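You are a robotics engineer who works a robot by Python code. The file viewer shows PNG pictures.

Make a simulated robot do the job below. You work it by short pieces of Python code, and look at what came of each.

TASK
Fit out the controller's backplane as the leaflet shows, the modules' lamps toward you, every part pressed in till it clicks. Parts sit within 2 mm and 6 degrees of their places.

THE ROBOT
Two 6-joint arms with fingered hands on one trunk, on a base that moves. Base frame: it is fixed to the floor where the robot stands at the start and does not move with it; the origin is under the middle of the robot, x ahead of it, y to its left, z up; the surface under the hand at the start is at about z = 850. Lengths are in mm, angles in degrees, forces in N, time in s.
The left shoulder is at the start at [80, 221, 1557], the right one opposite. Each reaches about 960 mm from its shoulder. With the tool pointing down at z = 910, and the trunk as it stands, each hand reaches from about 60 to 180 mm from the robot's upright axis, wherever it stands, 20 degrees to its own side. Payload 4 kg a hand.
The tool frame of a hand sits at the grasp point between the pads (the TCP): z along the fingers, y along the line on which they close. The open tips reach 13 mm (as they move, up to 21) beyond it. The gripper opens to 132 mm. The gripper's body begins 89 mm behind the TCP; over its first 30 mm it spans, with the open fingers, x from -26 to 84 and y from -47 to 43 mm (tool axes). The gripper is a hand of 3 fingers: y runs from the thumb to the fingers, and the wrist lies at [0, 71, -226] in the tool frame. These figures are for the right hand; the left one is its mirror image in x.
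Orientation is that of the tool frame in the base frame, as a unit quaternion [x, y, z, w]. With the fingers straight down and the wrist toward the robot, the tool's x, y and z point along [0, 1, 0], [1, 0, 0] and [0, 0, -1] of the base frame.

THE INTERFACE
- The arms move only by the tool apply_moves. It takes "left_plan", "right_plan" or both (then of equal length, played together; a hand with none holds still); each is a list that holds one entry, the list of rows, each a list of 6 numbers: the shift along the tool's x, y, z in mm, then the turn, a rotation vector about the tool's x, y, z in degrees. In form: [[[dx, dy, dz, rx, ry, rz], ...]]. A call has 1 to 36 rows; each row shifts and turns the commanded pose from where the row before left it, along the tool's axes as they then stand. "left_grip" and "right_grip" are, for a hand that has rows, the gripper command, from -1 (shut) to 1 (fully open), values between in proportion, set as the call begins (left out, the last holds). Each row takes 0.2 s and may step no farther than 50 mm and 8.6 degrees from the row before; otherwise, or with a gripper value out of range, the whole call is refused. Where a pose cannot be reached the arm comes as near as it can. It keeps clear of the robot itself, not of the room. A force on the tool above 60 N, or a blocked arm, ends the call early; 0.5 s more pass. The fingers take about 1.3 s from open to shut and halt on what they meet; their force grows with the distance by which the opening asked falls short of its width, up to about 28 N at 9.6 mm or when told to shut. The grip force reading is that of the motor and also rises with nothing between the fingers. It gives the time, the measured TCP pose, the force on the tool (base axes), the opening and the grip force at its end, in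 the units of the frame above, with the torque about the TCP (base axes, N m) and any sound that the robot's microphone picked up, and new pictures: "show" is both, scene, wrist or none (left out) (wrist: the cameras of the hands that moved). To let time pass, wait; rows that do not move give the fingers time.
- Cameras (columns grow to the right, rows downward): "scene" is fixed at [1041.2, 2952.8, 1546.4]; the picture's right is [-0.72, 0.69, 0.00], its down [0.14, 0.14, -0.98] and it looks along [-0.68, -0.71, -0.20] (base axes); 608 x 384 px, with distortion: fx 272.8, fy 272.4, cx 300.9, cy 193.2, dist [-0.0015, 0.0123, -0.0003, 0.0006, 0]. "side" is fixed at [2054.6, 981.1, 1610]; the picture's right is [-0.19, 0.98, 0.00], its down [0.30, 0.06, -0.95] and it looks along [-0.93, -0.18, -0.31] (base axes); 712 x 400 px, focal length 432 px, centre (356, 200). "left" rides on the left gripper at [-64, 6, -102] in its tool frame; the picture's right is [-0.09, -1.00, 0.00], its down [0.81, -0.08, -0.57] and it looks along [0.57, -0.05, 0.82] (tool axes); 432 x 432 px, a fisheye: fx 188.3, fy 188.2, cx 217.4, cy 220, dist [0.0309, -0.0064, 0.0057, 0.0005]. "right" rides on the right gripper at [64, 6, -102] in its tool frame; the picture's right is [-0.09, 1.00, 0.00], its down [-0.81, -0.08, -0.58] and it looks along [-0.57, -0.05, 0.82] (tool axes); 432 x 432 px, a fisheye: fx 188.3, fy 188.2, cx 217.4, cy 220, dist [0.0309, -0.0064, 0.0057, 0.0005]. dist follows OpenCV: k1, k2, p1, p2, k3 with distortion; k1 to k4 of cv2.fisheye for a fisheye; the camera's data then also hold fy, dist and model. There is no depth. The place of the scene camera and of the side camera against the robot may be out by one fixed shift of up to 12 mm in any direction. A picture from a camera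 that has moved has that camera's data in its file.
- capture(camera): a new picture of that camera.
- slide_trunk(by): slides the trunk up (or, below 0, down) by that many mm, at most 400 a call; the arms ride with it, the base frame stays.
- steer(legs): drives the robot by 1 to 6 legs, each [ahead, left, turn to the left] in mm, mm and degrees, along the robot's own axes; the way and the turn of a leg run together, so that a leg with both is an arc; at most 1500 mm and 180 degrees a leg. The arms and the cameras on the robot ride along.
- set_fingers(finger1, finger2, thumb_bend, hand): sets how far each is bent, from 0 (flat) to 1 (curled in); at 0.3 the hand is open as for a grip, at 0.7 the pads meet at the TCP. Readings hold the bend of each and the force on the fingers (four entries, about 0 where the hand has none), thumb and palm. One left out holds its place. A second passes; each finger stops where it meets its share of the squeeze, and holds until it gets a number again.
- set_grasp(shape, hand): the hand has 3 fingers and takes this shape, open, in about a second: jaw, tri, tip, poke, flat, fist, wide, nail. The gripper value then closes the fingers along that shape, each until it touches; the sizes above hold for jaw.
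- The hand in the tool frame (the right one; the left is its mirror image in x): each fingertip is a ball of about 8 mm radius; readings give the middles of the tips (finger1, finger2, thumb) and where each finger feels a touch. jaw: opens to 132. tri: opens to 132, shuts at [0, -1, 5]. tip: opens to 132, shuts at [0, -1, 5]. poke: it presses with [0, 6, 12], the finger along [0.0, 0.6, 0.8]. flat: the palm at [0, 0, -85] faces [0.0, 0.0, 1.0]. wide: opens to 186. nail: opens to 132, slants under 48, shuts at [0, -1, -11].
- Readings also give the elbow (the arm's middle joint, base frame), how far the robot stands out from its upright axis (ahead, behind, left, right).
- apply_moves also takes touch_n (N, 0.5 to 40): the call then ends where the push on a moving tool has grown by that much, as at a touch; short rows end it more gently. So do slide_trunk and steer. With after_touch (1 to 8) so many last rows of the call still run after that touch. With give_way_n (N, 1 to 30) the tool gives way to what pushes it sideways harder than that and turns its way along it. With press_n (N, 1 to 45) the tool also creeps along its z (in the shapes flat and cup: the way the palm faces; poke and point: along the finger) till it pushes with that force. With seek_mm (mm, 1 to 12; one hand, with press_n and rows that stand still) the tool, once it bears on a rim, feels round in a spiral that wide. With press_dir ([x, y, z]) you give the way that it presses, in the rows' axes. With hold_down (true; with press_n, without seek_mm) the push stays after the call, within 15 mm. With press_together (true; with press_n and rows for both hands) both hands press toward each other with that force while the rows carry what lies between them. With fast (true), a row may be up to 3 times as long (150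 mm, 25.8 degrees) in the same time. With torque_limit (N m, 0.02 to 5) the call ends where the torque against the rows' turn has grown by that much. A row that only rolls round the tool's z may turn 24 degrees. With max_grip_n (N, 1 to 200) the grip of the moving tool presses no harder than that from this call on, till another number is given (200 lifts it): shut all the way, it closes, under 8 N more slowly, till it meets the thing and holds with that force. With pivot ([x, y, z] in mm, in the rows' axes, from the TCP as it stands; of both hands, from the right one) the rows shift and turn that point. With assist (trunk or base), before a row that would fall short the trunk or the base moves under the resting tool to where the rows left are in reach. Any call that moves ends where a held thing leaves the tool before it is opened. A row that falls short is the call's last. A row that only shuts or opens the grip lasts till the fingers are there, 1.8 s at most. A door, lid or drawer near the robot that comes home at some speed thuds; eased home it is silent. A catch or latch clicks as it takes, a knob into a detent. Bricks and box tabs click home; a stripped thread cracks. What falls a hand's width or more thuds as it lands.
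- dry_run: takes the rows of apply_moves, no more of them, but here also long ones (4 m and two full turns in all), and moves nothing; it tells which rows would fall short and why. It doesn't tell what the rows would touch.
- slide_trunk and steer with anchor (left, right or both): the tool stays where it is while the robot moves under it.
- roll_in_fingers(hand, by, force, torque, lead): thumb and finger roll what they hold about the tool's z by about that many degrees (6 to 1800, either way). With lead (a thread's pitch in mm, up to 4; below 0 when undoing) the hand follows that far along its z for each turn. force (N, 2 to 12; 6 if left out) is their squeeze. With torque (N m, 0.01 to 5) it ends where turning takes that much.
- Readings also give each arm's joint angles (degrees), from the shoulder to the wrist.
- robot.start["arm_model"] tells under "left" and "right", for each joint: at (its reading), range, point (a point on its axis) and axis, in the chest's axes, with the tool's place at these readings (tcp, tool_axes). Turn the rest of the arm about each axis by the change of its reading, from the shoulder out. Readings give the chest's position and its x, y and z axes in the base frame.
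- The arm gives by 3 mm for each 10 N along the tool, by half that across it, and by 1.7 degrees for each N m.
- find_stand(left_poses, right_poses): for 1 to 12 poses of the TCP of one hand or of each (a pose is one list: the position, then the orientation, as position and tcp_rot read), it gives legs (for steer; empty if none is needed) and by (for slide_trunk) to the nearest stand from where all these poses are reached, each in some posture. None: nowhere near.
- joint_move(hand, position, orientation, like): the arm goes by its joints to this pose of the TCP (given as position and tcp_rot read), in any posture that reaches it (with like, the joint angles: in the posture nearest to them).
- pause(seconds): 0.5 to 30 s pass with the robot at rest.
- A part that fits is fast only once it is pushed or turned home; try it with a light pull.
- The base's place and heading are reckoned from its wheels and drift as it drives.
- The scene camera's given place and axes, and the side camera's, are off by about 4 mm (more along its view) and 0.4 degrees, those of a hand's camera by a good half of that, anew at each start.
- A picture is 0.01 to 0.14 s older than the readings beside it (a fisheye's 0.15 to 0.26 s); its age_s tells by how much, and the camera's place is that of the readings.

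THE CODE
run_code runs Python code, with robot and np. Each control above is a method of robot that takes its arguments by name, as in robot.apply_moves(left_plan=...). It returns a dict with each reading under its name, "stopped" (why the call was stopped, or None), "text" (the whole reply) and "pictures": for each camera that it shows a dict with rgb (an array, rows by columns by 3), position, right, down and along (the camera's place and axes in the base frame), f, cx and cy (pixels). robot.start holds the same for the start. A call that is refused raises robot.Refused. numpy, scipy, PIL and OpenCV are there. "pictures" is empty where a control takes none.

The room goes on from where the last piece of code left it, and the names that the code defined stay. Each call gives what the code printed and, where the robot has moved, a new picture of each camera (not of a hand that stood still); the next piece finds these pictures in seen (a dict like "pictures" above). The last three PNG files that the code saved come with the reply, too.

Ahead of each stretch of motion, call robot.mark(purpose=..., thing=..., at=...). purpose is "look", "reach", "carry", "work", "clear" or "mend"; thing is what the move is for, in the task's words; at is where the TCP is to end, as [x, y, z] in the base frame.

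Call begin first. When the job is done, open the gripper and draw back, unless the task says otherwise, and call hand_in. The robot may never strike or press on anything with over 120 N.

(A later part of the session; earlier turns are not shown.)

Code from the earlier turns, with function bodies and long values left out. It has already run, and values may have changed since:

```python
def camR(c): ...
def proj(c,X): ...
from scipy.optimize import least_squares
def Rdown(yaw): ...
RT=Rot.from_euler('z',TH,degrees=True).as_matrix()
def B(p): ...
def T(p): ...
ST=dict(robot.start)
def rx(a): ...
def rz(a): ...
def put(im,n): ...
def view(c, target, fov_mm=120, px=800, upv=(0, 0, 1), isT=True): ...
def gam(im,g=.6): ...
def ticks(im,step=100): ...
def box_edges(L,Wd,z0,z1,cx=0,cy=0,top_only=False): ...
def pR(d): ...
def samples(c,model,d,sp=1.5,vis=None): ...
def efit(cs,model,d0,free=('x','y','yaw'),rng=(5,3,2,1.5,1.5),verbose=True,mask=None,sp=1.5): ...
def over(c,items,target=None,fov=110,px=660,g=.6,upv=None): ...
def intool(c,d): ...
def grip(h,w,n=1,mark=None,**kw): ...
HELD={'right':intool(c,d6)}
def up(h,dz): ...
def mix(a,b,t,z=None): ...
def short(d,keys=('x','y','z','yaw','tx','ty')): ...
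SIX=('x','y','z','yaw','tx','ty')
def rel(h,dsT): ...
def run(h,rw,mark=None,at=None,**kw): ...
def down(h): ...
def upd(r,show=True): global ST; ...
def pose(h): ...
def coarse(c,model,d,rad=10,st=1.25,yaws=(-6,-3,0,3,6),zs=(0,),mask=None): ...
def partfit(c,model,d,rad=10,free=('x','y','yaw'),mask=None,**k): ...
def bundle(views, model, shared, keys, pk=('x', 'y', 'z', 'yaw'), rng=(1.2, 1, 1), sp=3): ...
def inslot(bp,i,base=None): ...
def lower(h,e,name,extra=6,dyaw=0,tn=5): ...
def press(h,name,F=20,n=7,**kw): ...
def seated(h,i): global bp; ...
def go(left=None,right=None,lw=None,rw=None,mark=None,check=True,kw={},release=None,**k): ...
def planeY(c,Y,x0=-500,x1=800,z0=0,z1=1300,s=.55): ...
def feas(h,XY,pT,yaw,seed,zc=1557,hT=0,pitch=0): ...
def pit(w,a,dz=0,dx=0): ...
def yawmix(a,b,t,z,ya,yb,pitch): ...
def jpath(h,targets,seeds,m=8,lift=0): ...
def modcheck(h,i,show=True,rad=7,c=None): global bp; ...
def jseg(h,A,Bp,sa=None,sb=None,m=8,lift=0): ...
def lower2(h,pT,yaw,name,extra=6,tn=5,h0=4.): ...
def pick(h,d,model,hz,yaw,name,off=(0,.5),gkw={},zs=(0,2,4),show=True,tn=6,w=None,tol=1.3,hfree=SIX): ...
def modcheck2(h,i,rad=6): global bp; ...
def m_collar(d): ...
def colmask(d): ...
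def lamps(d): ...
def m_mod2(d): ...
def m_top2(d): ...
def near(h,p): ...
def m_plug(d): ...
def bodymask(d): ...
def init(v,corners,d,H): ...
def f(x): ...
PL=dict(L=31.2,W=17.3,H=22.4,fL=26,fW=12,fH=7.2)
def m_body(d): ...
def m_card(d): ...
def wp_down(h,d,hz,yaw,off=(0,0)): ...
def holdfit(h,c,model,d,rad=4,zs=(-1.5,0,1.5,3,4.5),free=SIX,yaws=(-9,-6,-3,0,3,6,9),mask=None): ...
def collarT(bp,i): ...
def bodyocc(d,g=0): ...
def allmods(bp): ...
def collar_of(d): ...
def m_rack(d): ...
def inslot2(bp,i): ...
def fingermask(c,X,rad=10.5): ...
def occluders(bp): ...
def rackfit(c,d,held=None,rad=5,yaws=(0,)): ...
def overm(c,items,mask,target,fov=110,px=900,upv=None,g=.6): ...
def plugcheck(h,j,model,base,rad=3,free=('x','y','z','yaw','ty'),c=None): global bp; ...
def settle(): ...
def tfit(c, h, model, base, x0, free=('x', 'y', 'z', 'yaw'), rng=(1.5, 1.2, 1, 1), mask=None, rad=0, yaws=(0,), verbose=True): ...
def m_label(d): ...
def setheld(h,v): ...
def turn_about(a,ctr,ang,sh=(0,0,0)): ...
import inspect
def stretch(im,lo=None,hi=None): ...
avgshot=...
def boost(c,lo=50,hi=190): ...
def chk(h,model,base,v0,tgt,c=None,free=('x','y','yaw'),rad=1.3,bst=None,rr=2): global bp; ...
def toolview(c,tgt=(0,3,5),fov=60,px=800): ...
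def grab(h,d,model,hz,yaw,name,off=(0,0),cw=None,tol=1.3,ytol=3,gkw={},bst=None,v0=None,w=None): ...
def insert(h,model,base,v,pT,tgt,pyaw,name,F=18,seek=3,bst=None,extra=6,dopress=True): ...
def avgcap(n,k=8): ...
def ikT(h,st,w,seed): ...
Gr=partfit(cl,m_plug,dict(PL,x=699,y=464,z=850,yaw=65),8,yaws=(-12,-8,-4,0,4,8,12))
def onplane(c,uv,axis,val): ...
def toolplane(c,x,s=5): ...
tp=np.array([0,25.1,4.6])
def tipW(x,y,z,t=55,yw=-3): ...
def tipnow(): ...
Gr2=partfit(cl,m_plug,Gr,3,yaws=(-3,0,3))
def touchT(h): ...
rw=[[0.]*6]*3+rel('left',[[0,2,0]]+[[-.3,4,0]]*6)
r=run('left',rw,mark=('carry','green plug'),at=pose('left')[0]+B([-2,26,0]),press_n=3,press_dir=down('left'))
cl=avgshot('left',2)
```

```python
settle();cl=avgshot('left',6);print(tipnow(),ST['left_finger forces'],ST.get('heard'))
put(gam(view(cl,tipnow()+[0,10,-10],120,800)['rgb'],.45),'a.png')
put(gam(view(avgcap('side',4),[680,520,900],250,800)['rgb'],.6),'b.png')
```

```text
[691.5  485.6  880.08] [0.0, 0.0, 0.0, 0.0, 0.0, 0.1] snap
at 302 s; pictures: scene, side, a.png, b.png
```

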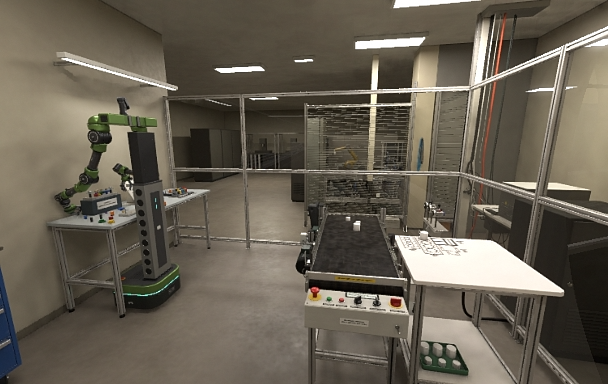

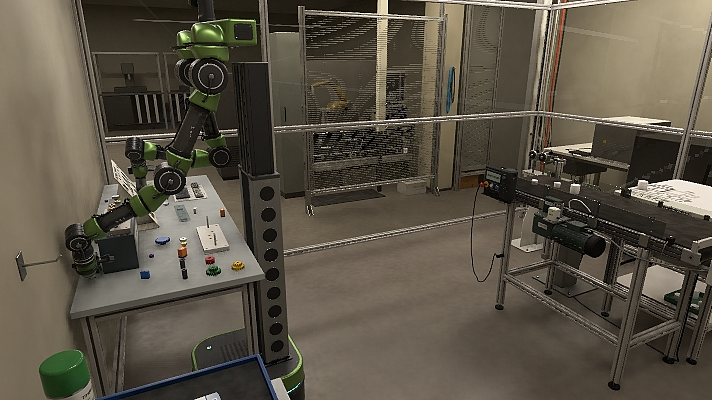

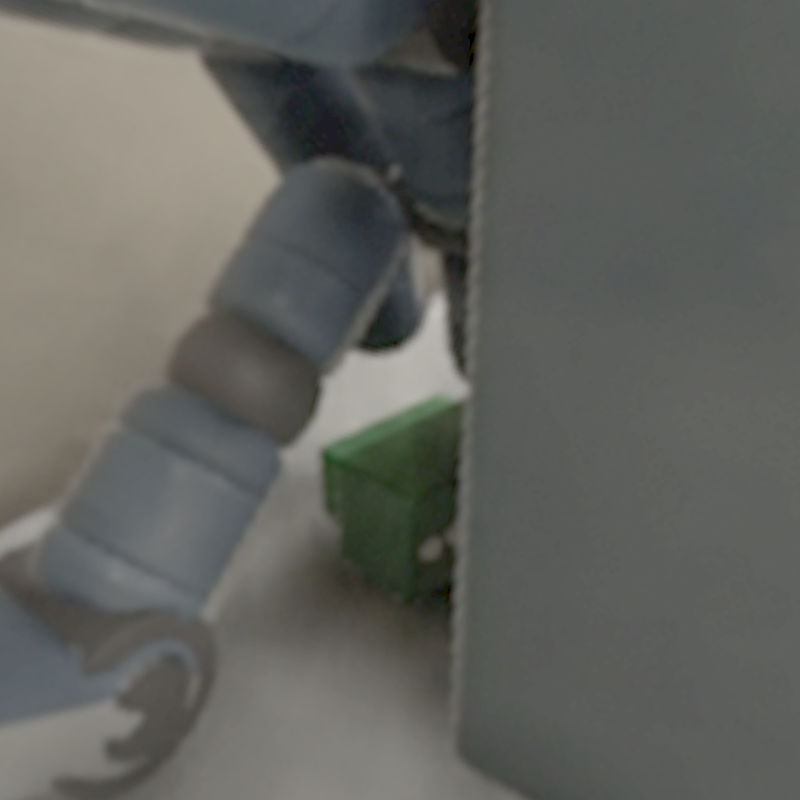

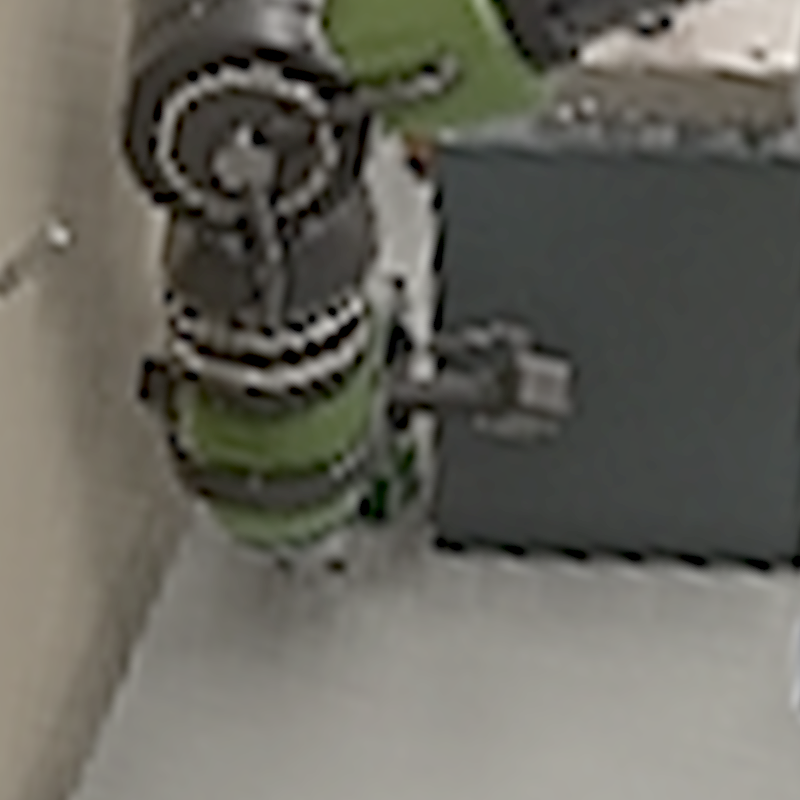

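```python
cT=cl
vv=view(cT,tipnow()+[0,10,-10],120,800)
def fitpts(c,d,pairs,free=('x','y','yaw')):
    d=dict(d)
    def f(v):
        d.update(zip(free,v));p,R=pR(d)
        return np.concatenate([proj(c,B(p+R@np.array(q,float))[None])[0]-uv for q,uv in pairs])
    s=least_squares(f,[d[k] for k in free]);r=f(s.x);print(short(d),np.round(r));return d
pairs=[((15.6,-8.65,7.2),(342,470)),((15.6,-8.65,22.4),(412,493)),((15.6,8.65,22.4),(410,602)),((15.6,8.65,7.2),(343,562)),((13,-6,0),(324,447)),((13,6,0),(328,512)),((-13,-6,0),(440,397))]
Gl=fitpts(vv,dict(PL,x=692,y=480,z=858.65,yaw=66,tx=-90,ty=0),pairs)
put(over(cT,[(m_plug,Gl)],target=[685,485,860],fov=90,px=900,g=.45,upv=(0,0,1)),'a.png')
p,R=pR(Gl)
for q in [(15.6,-8.65,7.2),(15.6,-8.65,22.4),(-15.6,-8.65,22.4),(-15.6,-8.65,7.2),(-13,-6,0),(13,-6,0)]: print(q,(p+R@np.array(q)).round(1))
```

```text
{'x': 695.69, 'y': 493.26, 'z': 858.65, 'yaw': 76.48, 'tx': -90.0, 'ty': 0.0} [ -4. -13.   3.   9.   4.   6.  -1.  -6.  -3.   0.  -3.   2.   3.  -4.]
(15.6, -8.65, 7.2) [692.3 510.1 867.3]
(15.6, -8.65, 22.4) [677.6 513.7 867.3]
(-15.6, -8.65, 22.4) [670.3 483.3 867.3]
(-15.6, -8.65, 7.2) [685.  479.8 867.3]
(-13, -6, 0) [692.6 480.6 864.6]
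(13, -6, 0) [698.7 505.9 864.6]
at 302 s; pictures: a.png
```

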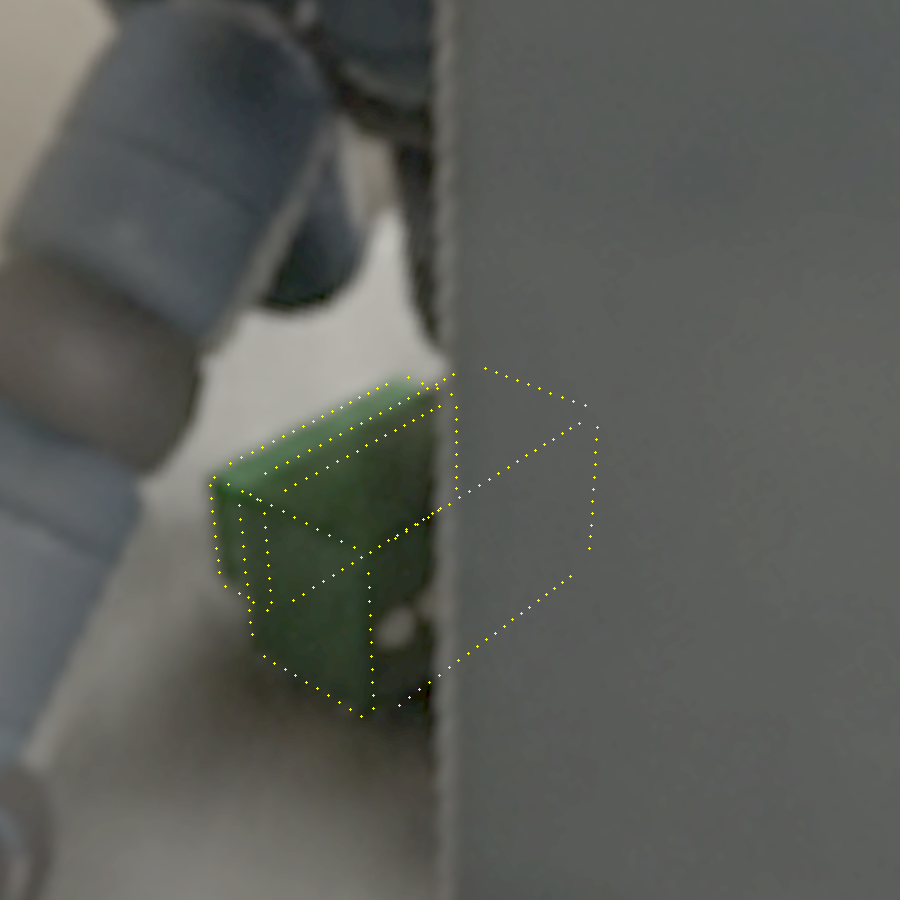

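```python
r=go(left=[tipW(693,492.5,880.5,45,-4)],mark=('mend','green plug'),step=6,astep=3,kw=dict(touch_n=3))
settle();cl=avgshot('left',2);print(tipnow())
p,R=pose('left');f1=T(p+R@np.array([-12,25.2,4.6]));print('finger1',f1)
e=np.array([681.0,494.0,0])-f1;t0=tipnow()
if not r['stopped']:
    r=go(left=[tipW(t0[0]+e[0],t0[1]+e[1],879,45,-4),tipW(t0[0]+e[0],t0[1]+e[1],872,45,-4)],mark=('mend','green plug'),step=2,kw=dict(touch_n=2))
    print(ST['left_finger forces'],ST['left_touch'])
    settle();cl=avgshot('left',4);print(tipnow(),ST['left_finger forces'],touchT('left'))
    put(over(cl,[(m_plug,Gl)],target=[685,495,865],fov=100,px=900,g=.45,upv=(0,0,1)),'a.png')
```

```text
t 303.0 stopped None
left T [695.49 515.01 865.  ] yaw -93.7 z [-0.05 -0.7  -0.71] F [ 0.08 -0.56  0.1 ] tq [ 0.01  0.01 -0.01] w 17.8 g 0.0
right T [ 495.32  162.46 1030.5 ] yaw 85.6 z [-0.   -0.01 -1.  ] F [-0.16  1.12 -0.3 ] tq [-0.02 -0.02 -0.01] w 51.0 g 0.1
[693.92 493.94 880.08]
finger1 [681.94 494.65 880.16]
t 305.2 stopped stopped in row 6 (left hand): the force on the tool changed by as much as was asked; the commanded pose now lies on the row's line, as far along as the tool got
left T [694.98 512.65 861.6 ] yaw -94.1 z [-0.06 -0.71 -0.71] F [-0.1 -0.3  2.8] tq [-0.02  0.04 -0.02] w 17.5 g 1.0
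right T [ 495.4  162.4 1030.5] yaw 85.6 z [-0.   -0.01 -1.  ] F [ 0.28 -0.46  0.1 ] tq [ 0.01  0.02 -0.02] w 51.0 g 0.1
  >> stopped in row 6 (left hand): the force on the tool changed by as much as was asked; the commanded pose now lies on the row's line, as far along as the tool got
[2.3, 0.1, 0.1, 0.0, 0.1, 0.1] [[-12.2, 21.5, 12.2], None, None]
[692.78 492.31 876.37] [1.9, 0.0, 0.0, 0.0, 0.0, 0.0] [array([681.5, 491.9, 868.5]), None, None]
at 306 s; pictures: scene, left, side, a.png
```

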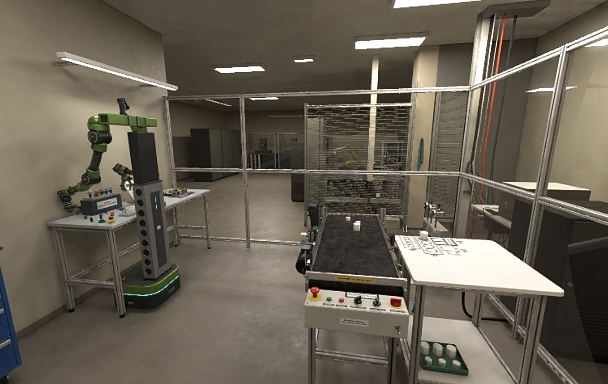

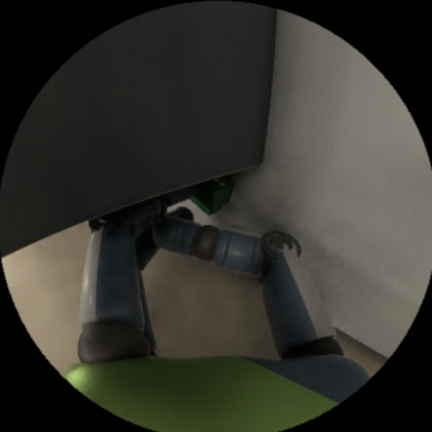

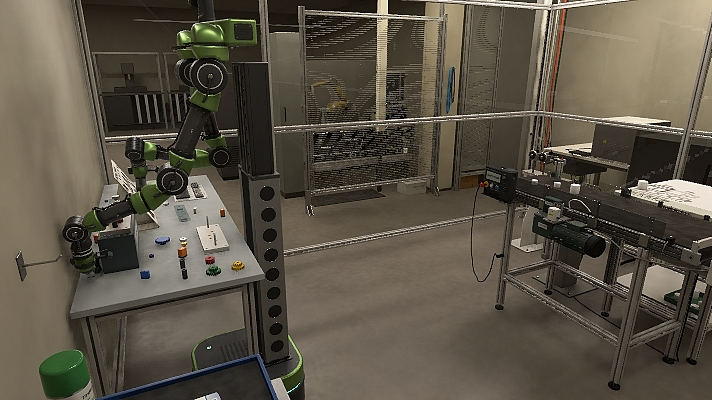

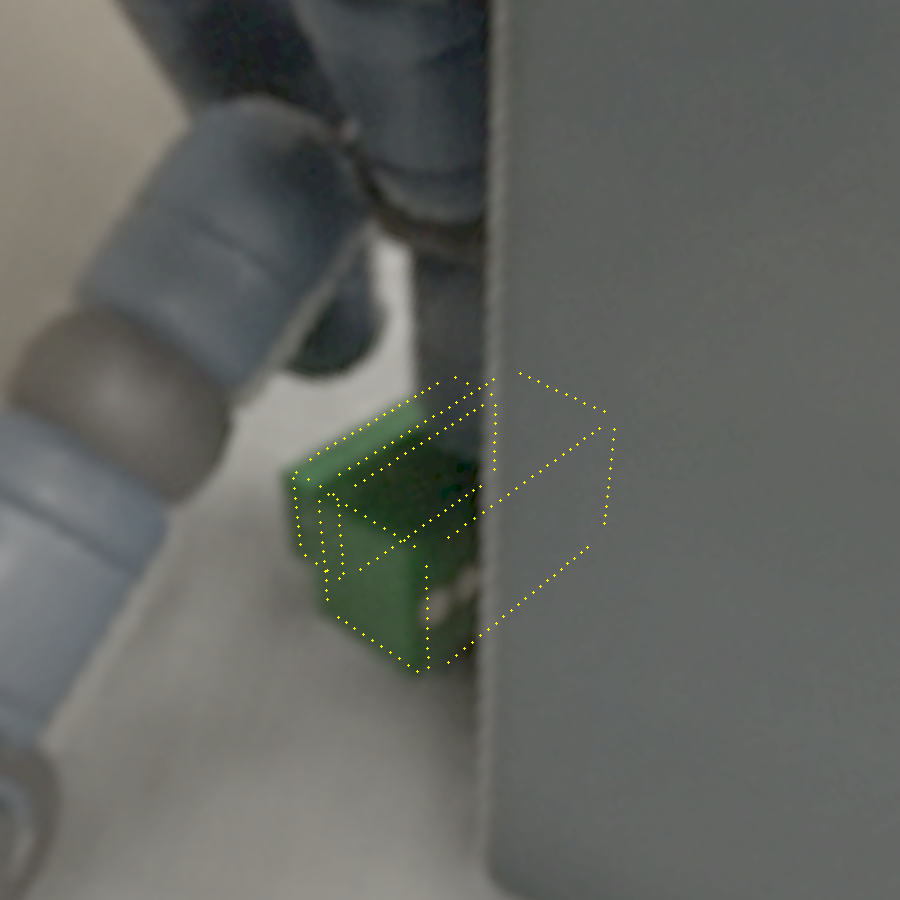

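```python
rw=[[0.]*6]*2+rel('left',[[.3,2,0]]+[[.6,4.8,0]]*9)
r=run('left',rw,mark=('mend','green plug'),at=pose('left')[0]+B([5.7,45,0]),press_n=2.5,press_dir=down('left'))
print(ST['left_finger forces'],ST['left_touch'],T(np.array(ST['left_force'])))
settle();cl=avgshot('left',4);print(tipnow(),touchT('left'))
def lyfit(c,d,rad=6,yaws=(-12,-8,-4,0,4,8,12)):
    cb=dict(c,rgb=gam(c['rgb'],.7));e=coarse(cb,m_lying,d,rad,st=1,yaws=yaws);e=efit(cb,m_lying,e,('x','y','yaw'),rng=(1.8,1.3,1.1),verbose=False,sp=1);print(short(e));return e
def m_lying(d): return m_body(d)
Gl2=lyfit(cl,dict(Gl,x=Gl['x']+6,y=Gl['y']+43))
put(over(cl,[(m_body,Gl2)],target=[688,540,865],fov=100,px=900,g=.45,upv=(0,0,1)),'a.png')
```

```text
t 309.1 stopped None
left T [698.06 558.67 861.9 ] yaw -94.1 z [-0.05 -0.71 -0.71] F [-0.08  0.06 -0.1 ] tq [-0.02  0.02  0.01] w 16.4 g 0.1
right T [ 495.14  162.72 1030.7 ] yaw 85.6 z [-0.   -0.01 -1.  ] F [ 0.2 -0.4  0.1] tq [ 0.01 -0.03  0.  ] w 51.0 g 0.1
[0.0, 0.0, 0.1, 0.0, 0.0, 0.0] [[-11.2, 20.4, 11.1], None, None] [-0.08  0.06 -0.1 ]
[696.91 537.26 875.9 ] [array([685.3, 536.9, 867.9]), None, None]
{'x': 701.29, 'y': 538.08, 'z': 858.65, 'yaw': 76.73, 'tx': -90.0, 'ty': 0.0}
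at 310 s; pictures: scene, left, side, a.png
```

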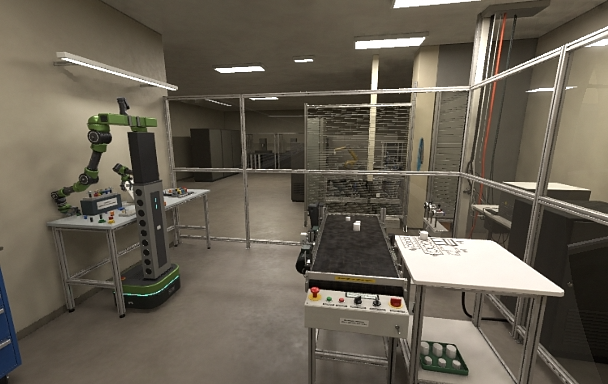

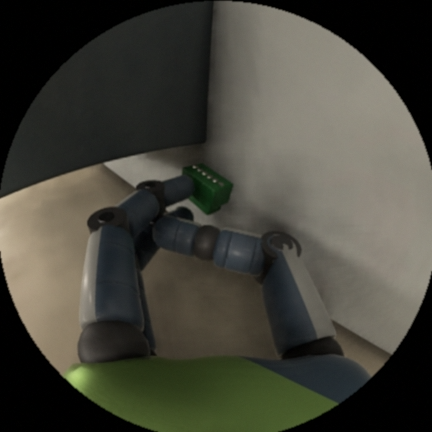

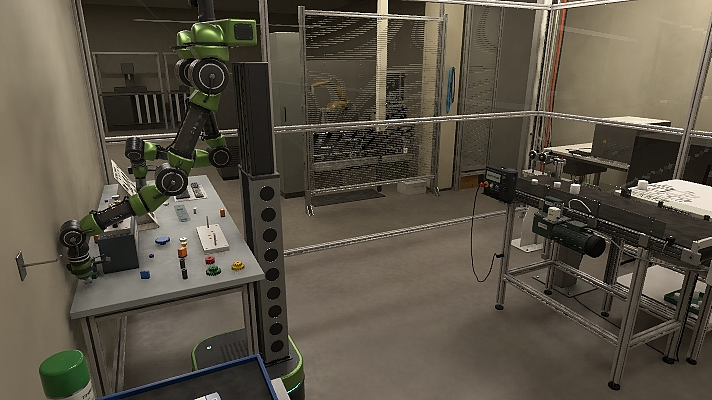

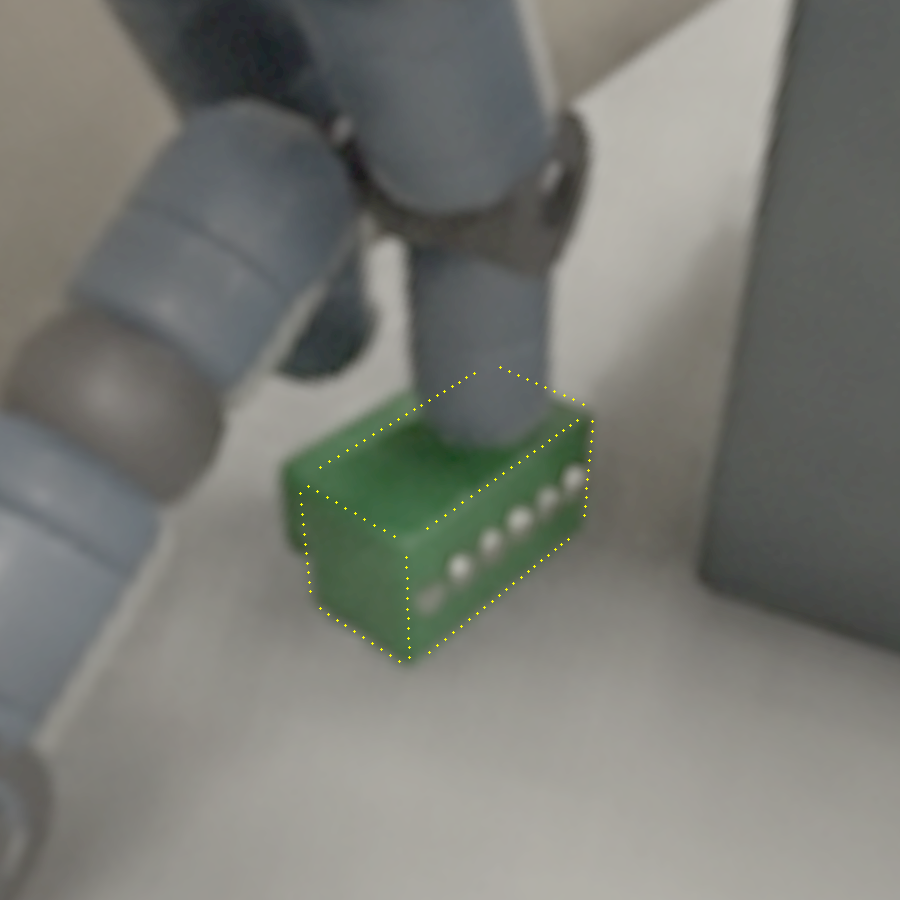

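```python
rw=[[0.]*6]*3+rel('left',[[0,2,0],[0,5,0]]+[[-.3,8,0]]*13+[[0,3,0]])
r=run('left',rw,mark=('mend','green plug'),at=pose('left')[0]+B([-4,114,0]),press_n=2.5,press_dir=down('left'))
settle();cl=avgshot('left',4);print(tipnow(),touchT('left'))
Gl3=lyfit(cl,dict(Gl2,x=Gl2['x']-4,y=Gl2['y']+114))
put(over(cl,[(m_body,Gl3)],target=[685,655,865],fov=100,px=900,g=.45,upv=(0,0,1)),'a.png')
```

```text
t 314.1 stopped None
left T [695.86 673.09 860.9 ] yaw -94.1 z [-0.05 -0.71 -0.71] F [-0.14  0.48  7.6 ] tq [-0.22  0.13  0.  ] w 17.6 g 4.1
right T [ 494.94  162.62 1030.6 ] yaw 85.6 z [-0.   -0.01 -1.  ] F [ 0.68 -0.76  0.3 ] tq [-0.02  0.03 -0.01] w 51.0 g 0.0
[694.33 652.68 876.26] [array([682.8, 647.7, 868. ]), None, None]
{'x': 698.9, 'y': 651.66, 'z': 858.65, 'yaw': 75.05, 'tx': -90.0, 'ty': 0.0}
at 315 s; pictures: scene, left, side, a.png
```

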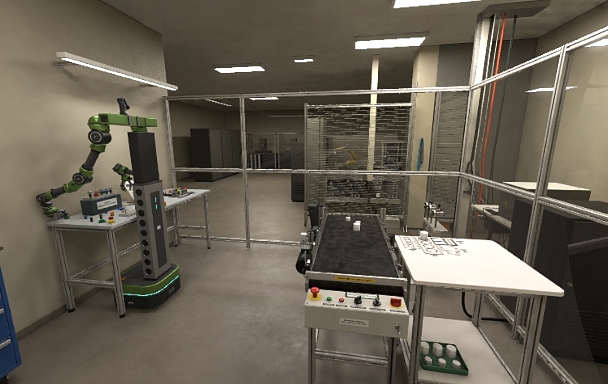

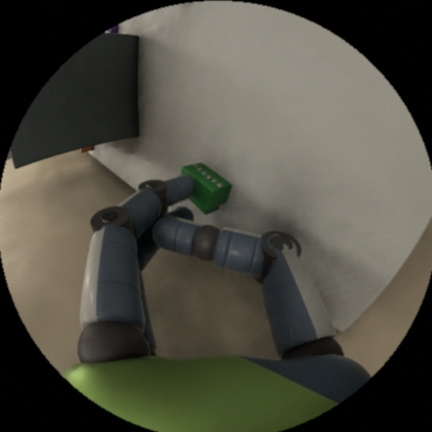

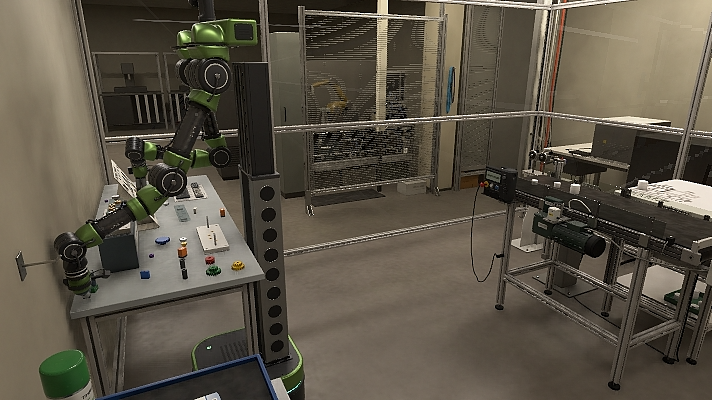

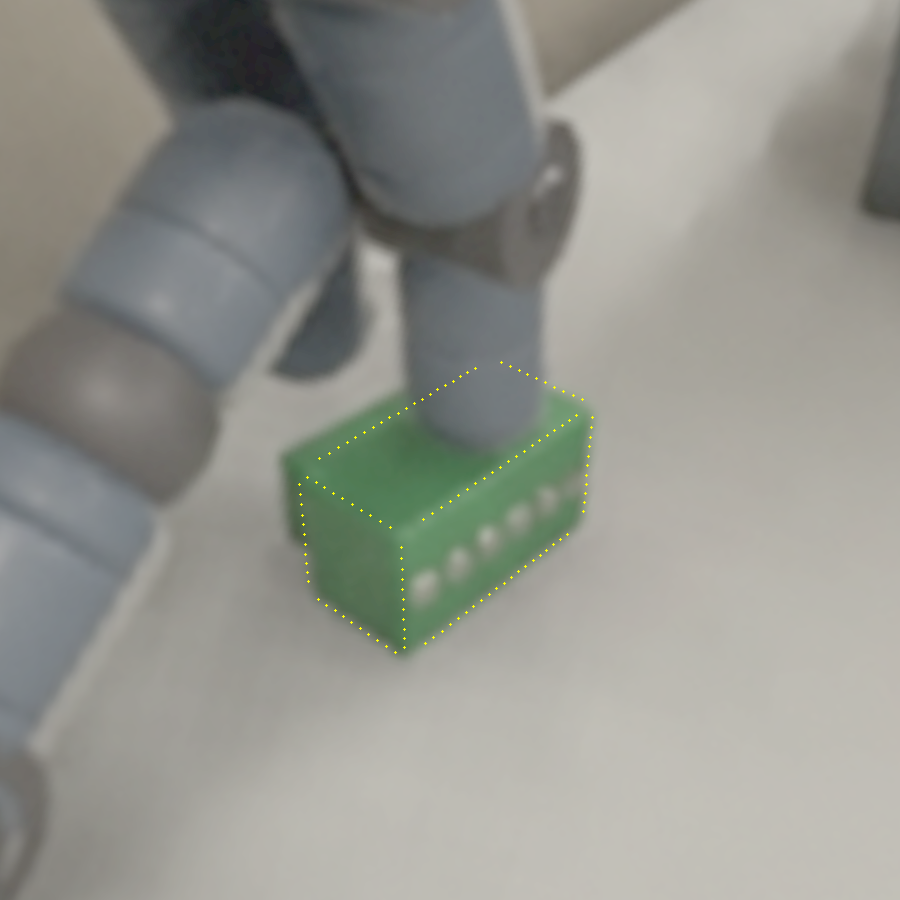

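```python
def lyW(d,phi=12,ht=17.3,wt=2.8,yo=2.5,back=0):
    p,R=pR(d);hh=R[:,2];a=R[:,0];Z=np.array([0,0,1.])
    z=-np.cos(np.radians(phi))*Z-np.sin(np.radians(phi))*hh;y=-a;x=np.cross(y,z)
    q=p+ht*hh+wt*Z-(5+back)*z-yo*y
    return (B(q),RT@np.column_stack([x,y,z]))
tg=lyW(Gl3);hv=lyW(Gl3,back=34);print(T(tg[0]),T(tg[1][:,0]),T(tg[0]+tg[1]@np.array([0,71,-226.])))
a=pose('left');u=up('left',18)
r=go(left=[u,mix(u,hv,.55,905)],mark=('mend','green plug'),step=15,astep=6)
r=go(left=[hv],lw=50,mark=('mend','green plug'),step=10,astep=4.5)
settle();cl=avgshot('left',4);print(ST['left_fingertips'])
Gl4=lyfit(cl,Gl3,4,(-4,0,4));print(intool(cl,Gl4)[0])
put(over(cl,[(m_body,Gl4)],target=[685,655,865],fov=100,px=900,g=.45),'a.png')
put(gam(view(avgcap('side',4),[650,600,1000],450,800)['rgb'],.6),'b.png')
```

```text
[681.83 658.8  866.34] [ 0.95 -0.25  0.21] [ 618.12  602.32 1087.4 ]
t 316.5 stopped None
left T [683.37 664.07 904.  ] yaw -101.7 z [ 0.07 -0.36 -0.93] F [-0.14  0.48 -0.5 ] tq [-0.01 -0.01 -0.02] w 17.5 g 0.1
right T [ 495.16  162.58 1030.6 ] yaw 85.6 z [-0.   -0.01 -1.  ] F [-0.14 -0.52 -0.8 ] tq [-0.01 -0.    0.01] w 51.0 g 0.1
t 318.3 stopped None
left T [676.   660.23 898.4 ] yaw -104.8 z [ 0.2  -0.06 -0.98] F [-0.1 -0.8  0.3] tq [ 0.01 -0.01 -0.01] w 49.4 g 0.0
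right T [ 495.44  162.62 1030.5 ] yaw 85.6 z [-0.   -0.01 -1.  ] F [-0.56 -1.08  0.7 ] tq [ 0.04  0.01 -0.02] w 51.0 g 0.0
[[-12.1, 32.3, 5.1], [12.1, 32.7, 6.2], [0.5, -33.8, 3.9]]
{'x': 698.75, 'y': 656.3, 'z': 858.65, 'yaw': 74.13, 'tx': -90.0, 'ty': 0.0}
[14.57 -2.3  43.18]
at 319 s; pictures: scene, left, side, a.png, b.png
```

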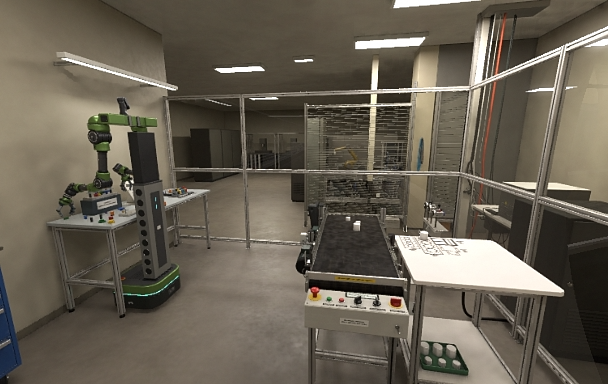

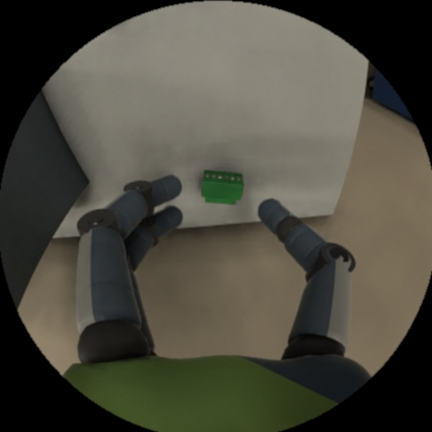

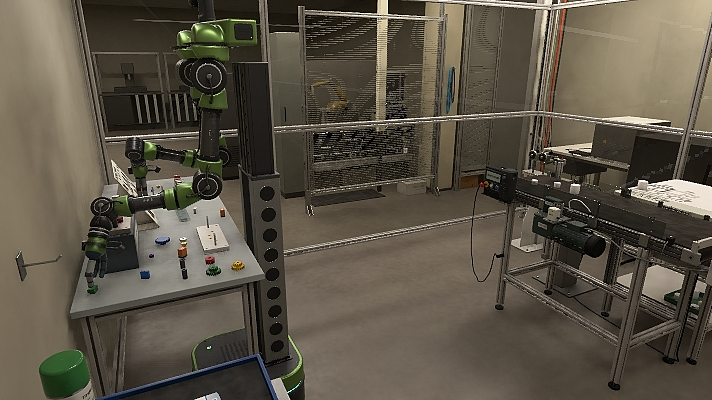

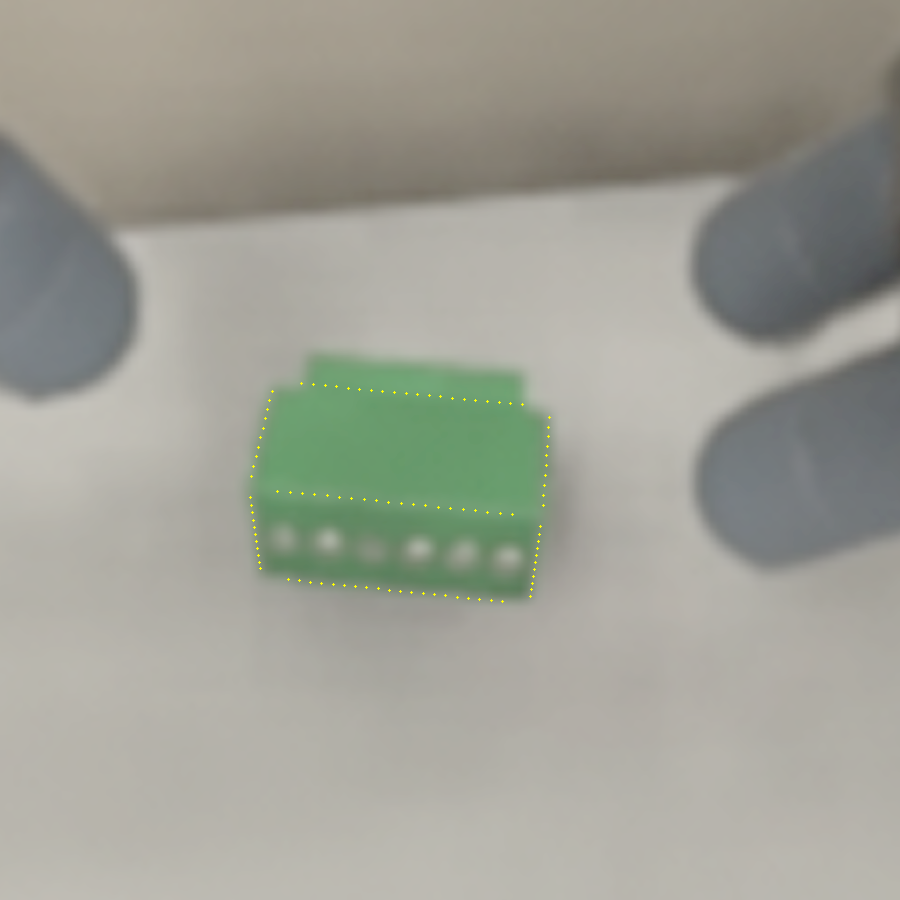

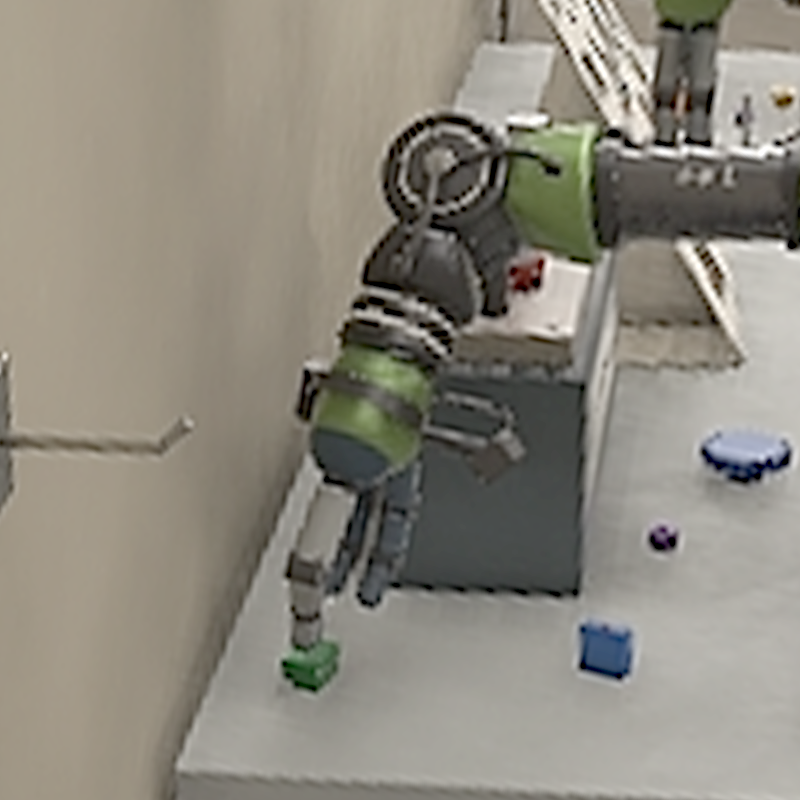

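```python
tg=lyW(Gl4);a=pose('left')
r=go(left=[lyW(Gl4,back=20),tg],mark=('mend','green plug'),step=8,kw=dict(touch_n=3))
settle();cl=avgshot('left',4)
Gl5=lyfit(cl,Gl4,3,(-2,0,2));tg=lyW(Gl5);a=pose('left');print('to go (tool)',a[1].T@(tg[0]-a[0]),T(a[0]),T(tg[0]))
put(over(cl,[(m_body,Gl5)],target=[685,658,865],fov=90,px=900,g=.45),'a.png')
```

```text
t 320.8 stopped None
left T [682.51 663.09 867.4 ] yaw -106.0 z [ 0.2  -0.05 -0.98] F [ 1.06 -0.42  1.6 ] tq [-0.01  0.02  0.  ] w 49.4 g 0.0
right T [ 495.24  162.52 1030.6 ] yaw 85.6 z [-0.   -0.01 -1.  ] F [ 0.36 -0.02  0.  ] tq [ 0.01 -0.01  0.02] w 51.0 g 0.1
{'x': 698.7, 'y': 656.47, 'z': 858.65, 'yaw': 74.74, 'tx': -90.0, 'ty': 0.0}
to go (tool) [ 0.28 -0.2   0.47] [681.26 663.61 866.74] [681.67 663.71 866.34]
at 321 s; pictures: scene, left, side, a.png
```

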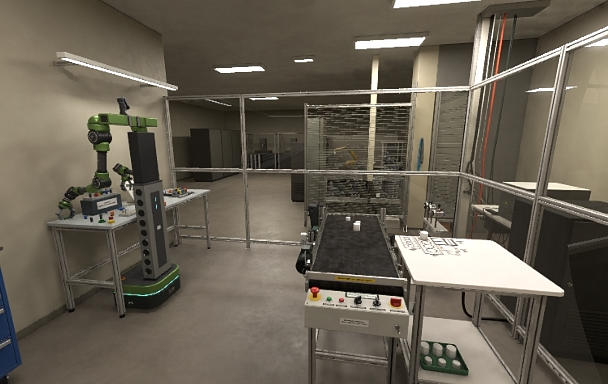

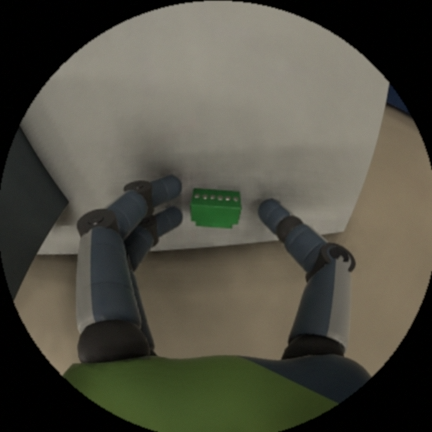

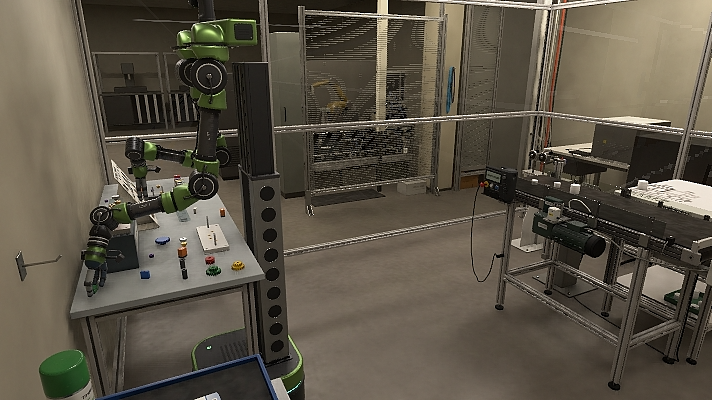

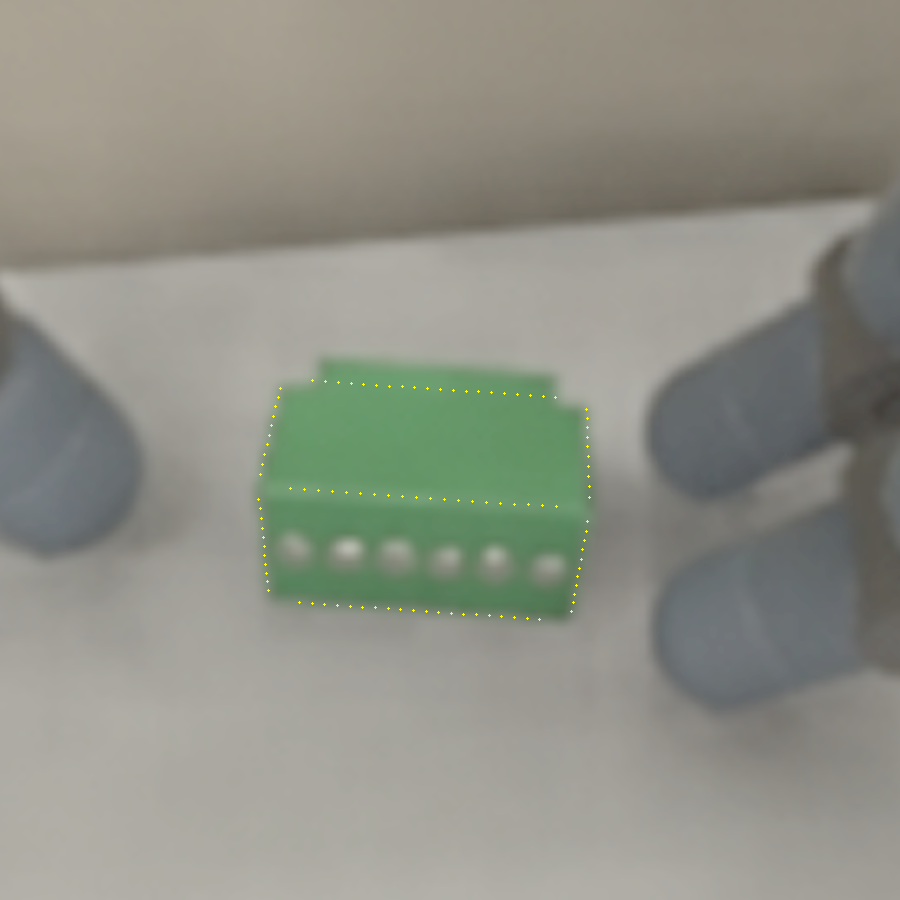

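```python
r=grip('left',None,mark=('mend','green plug'))
r=upd(robot.pause(seconds=1.0),False);print(ST['left_fingertips'],ST['left_finger forces'],ST['left_touch'])
cl=avgshot('left',4)
cb=dict(cl,rgb=gam(cl['rgb'],.7))
e=coarse(cb,m_body,Gl5,4,st=.8,yaws=(-4,0,4,8,12,16),zs=(0,2))
e=efit(cb,m_body,e,SIX,rng=(1.8,1.3,1.1,1),verbose=False,sp=1);print(short(e));HELD['left']=intool(cl,e);print(HELD['left'])
put(over(cl,[(m_body,e)],target=[685,658,865],fov=90,px=900,g=.45),'a.png')
```

```text
t 322.7 stopped None
left T [682.57 662.67 867.2 ] yaw -105.9 z [ 0.2  -0.05 -0.98] F [ 0.78 -0.46  1.8 ] tq [-0.04  0.01 -0.01] w 29.5 g 0.1
right T [ 495.18  162.44 1030.6 ] yaw 85.6 z [-0.   -0.01 -1.  ] F [-0.64 -0.52  0.2 ] tq [ 0.   -0.01 -0.02] w 51.0 g 0.1
[[-11.6, 18.0, 5.0], [11.1, 21.7, 5.4], [-0.4, -24.7, 4.4]] [1.9, 0.3, 0.1, 0.0, 0.5, 0.0] [[-14.7, 15.8, 12.9], [10.0, 13.7, 4.3], [1.3, -17.4, 4.0]]
[[-11.7, 4.5, 2.8], [12.0, 19.7, 4.1], [0.2, -23.0, 3.4]] [0.3, 4.6, 0.1, 0.0, 4.8, 0.0] [None, [11.2, 15.8, 4.2], [1.1, -16.2, 2.8]]
{'x': 699.01, 'y': 658.83, 'z': 864.09, 'yaw': 70.59, 'tx': -96.63, 'ty': 8.8}
(array([17.12, -0.37,  5.45]), array([[ 0.03, -0.09, -1.  ],
       [-0.99,  0.16, -0.04],
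       [ 0.16,  0.98, -0.09]]))
at 324 s; pictures: scene, left, side, a.png
```

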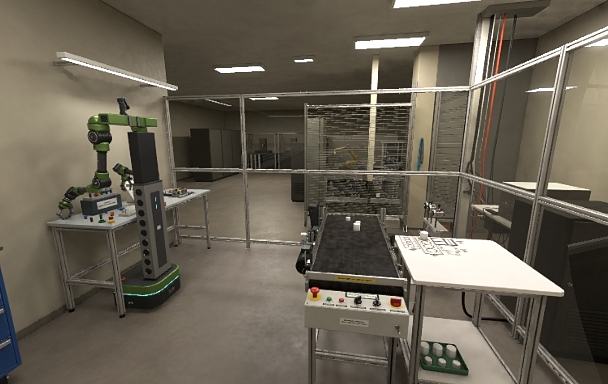

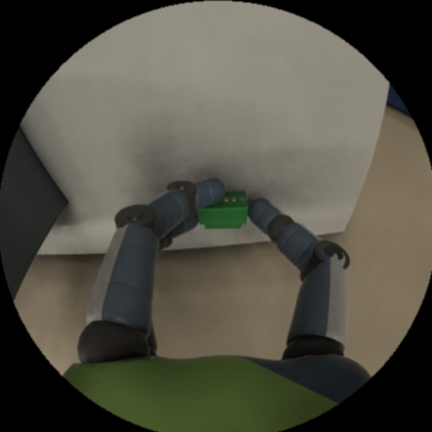

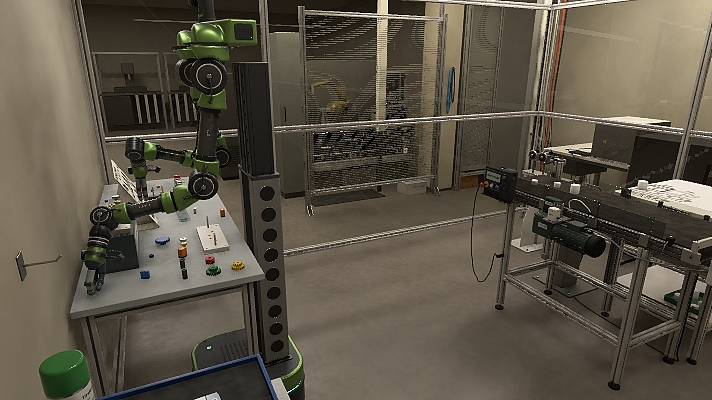

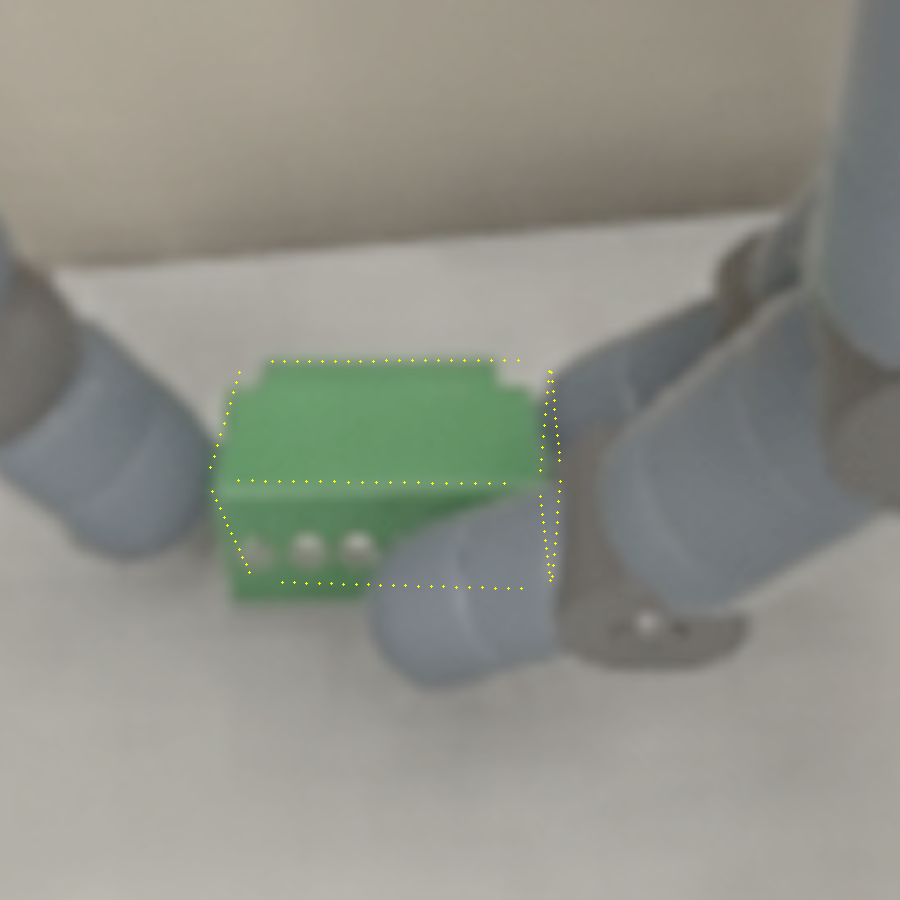

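```python
r=upd(robot.pause(seconds=1.0),False);print(ST['left_fingertips'],ST['left_finger forces'],ST['left_touch'])
cl=avgshot('left',4)
cb=dict(cl,rgb=gam(cl['rgb'],.7))
def m_ly(d):
    L,Wd,H,fL,fW,fH=[d[k] for k in ('L','W','H','fL','fW','fH')]
    return m_body(d)+[e for e in box_edges(fL,fW,0,fH)][:0]
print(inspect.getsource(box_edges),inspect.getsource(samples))
vv=view(cl,[685,658,865],70,1000,upv=T(camR(cl)[1]));put(ticks(gam(vv['rgb'],.5)),'a.png')
```

```text
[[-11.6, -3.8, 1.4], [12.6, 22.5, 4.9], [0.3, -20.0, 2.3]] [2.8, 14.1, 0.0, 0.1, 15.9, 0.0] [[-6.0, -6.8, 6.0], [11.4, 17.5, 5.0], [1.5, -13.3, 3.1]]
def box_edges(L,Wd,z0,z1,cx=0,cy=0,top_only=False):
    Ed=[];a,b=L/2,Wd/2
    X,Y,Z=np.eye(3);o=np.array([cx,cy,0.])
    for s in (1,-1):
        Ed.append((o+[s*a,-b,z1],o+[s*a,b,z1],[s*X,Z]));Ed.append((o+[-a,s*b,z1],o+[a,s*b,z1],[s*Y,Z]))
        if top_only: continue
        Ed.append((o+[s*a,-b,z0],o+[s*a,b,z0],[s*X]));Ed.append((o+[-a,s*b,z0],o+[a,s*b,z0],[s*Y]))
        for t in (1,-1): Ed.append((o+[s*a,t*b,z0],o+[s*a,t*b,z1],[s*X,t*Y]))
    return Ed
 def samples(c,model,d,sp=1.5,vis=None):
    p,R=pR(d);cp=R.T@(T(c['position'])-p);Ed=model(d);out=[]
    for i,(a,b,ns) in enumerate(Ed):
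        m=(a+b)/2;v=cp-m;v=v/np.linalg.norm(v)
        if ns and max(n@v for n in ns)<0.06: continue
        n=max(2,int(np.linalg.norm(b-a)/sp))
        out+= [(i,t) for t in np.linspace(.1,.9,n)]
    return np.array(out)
at 325 s; pictures: scene, left, side, a.png
```

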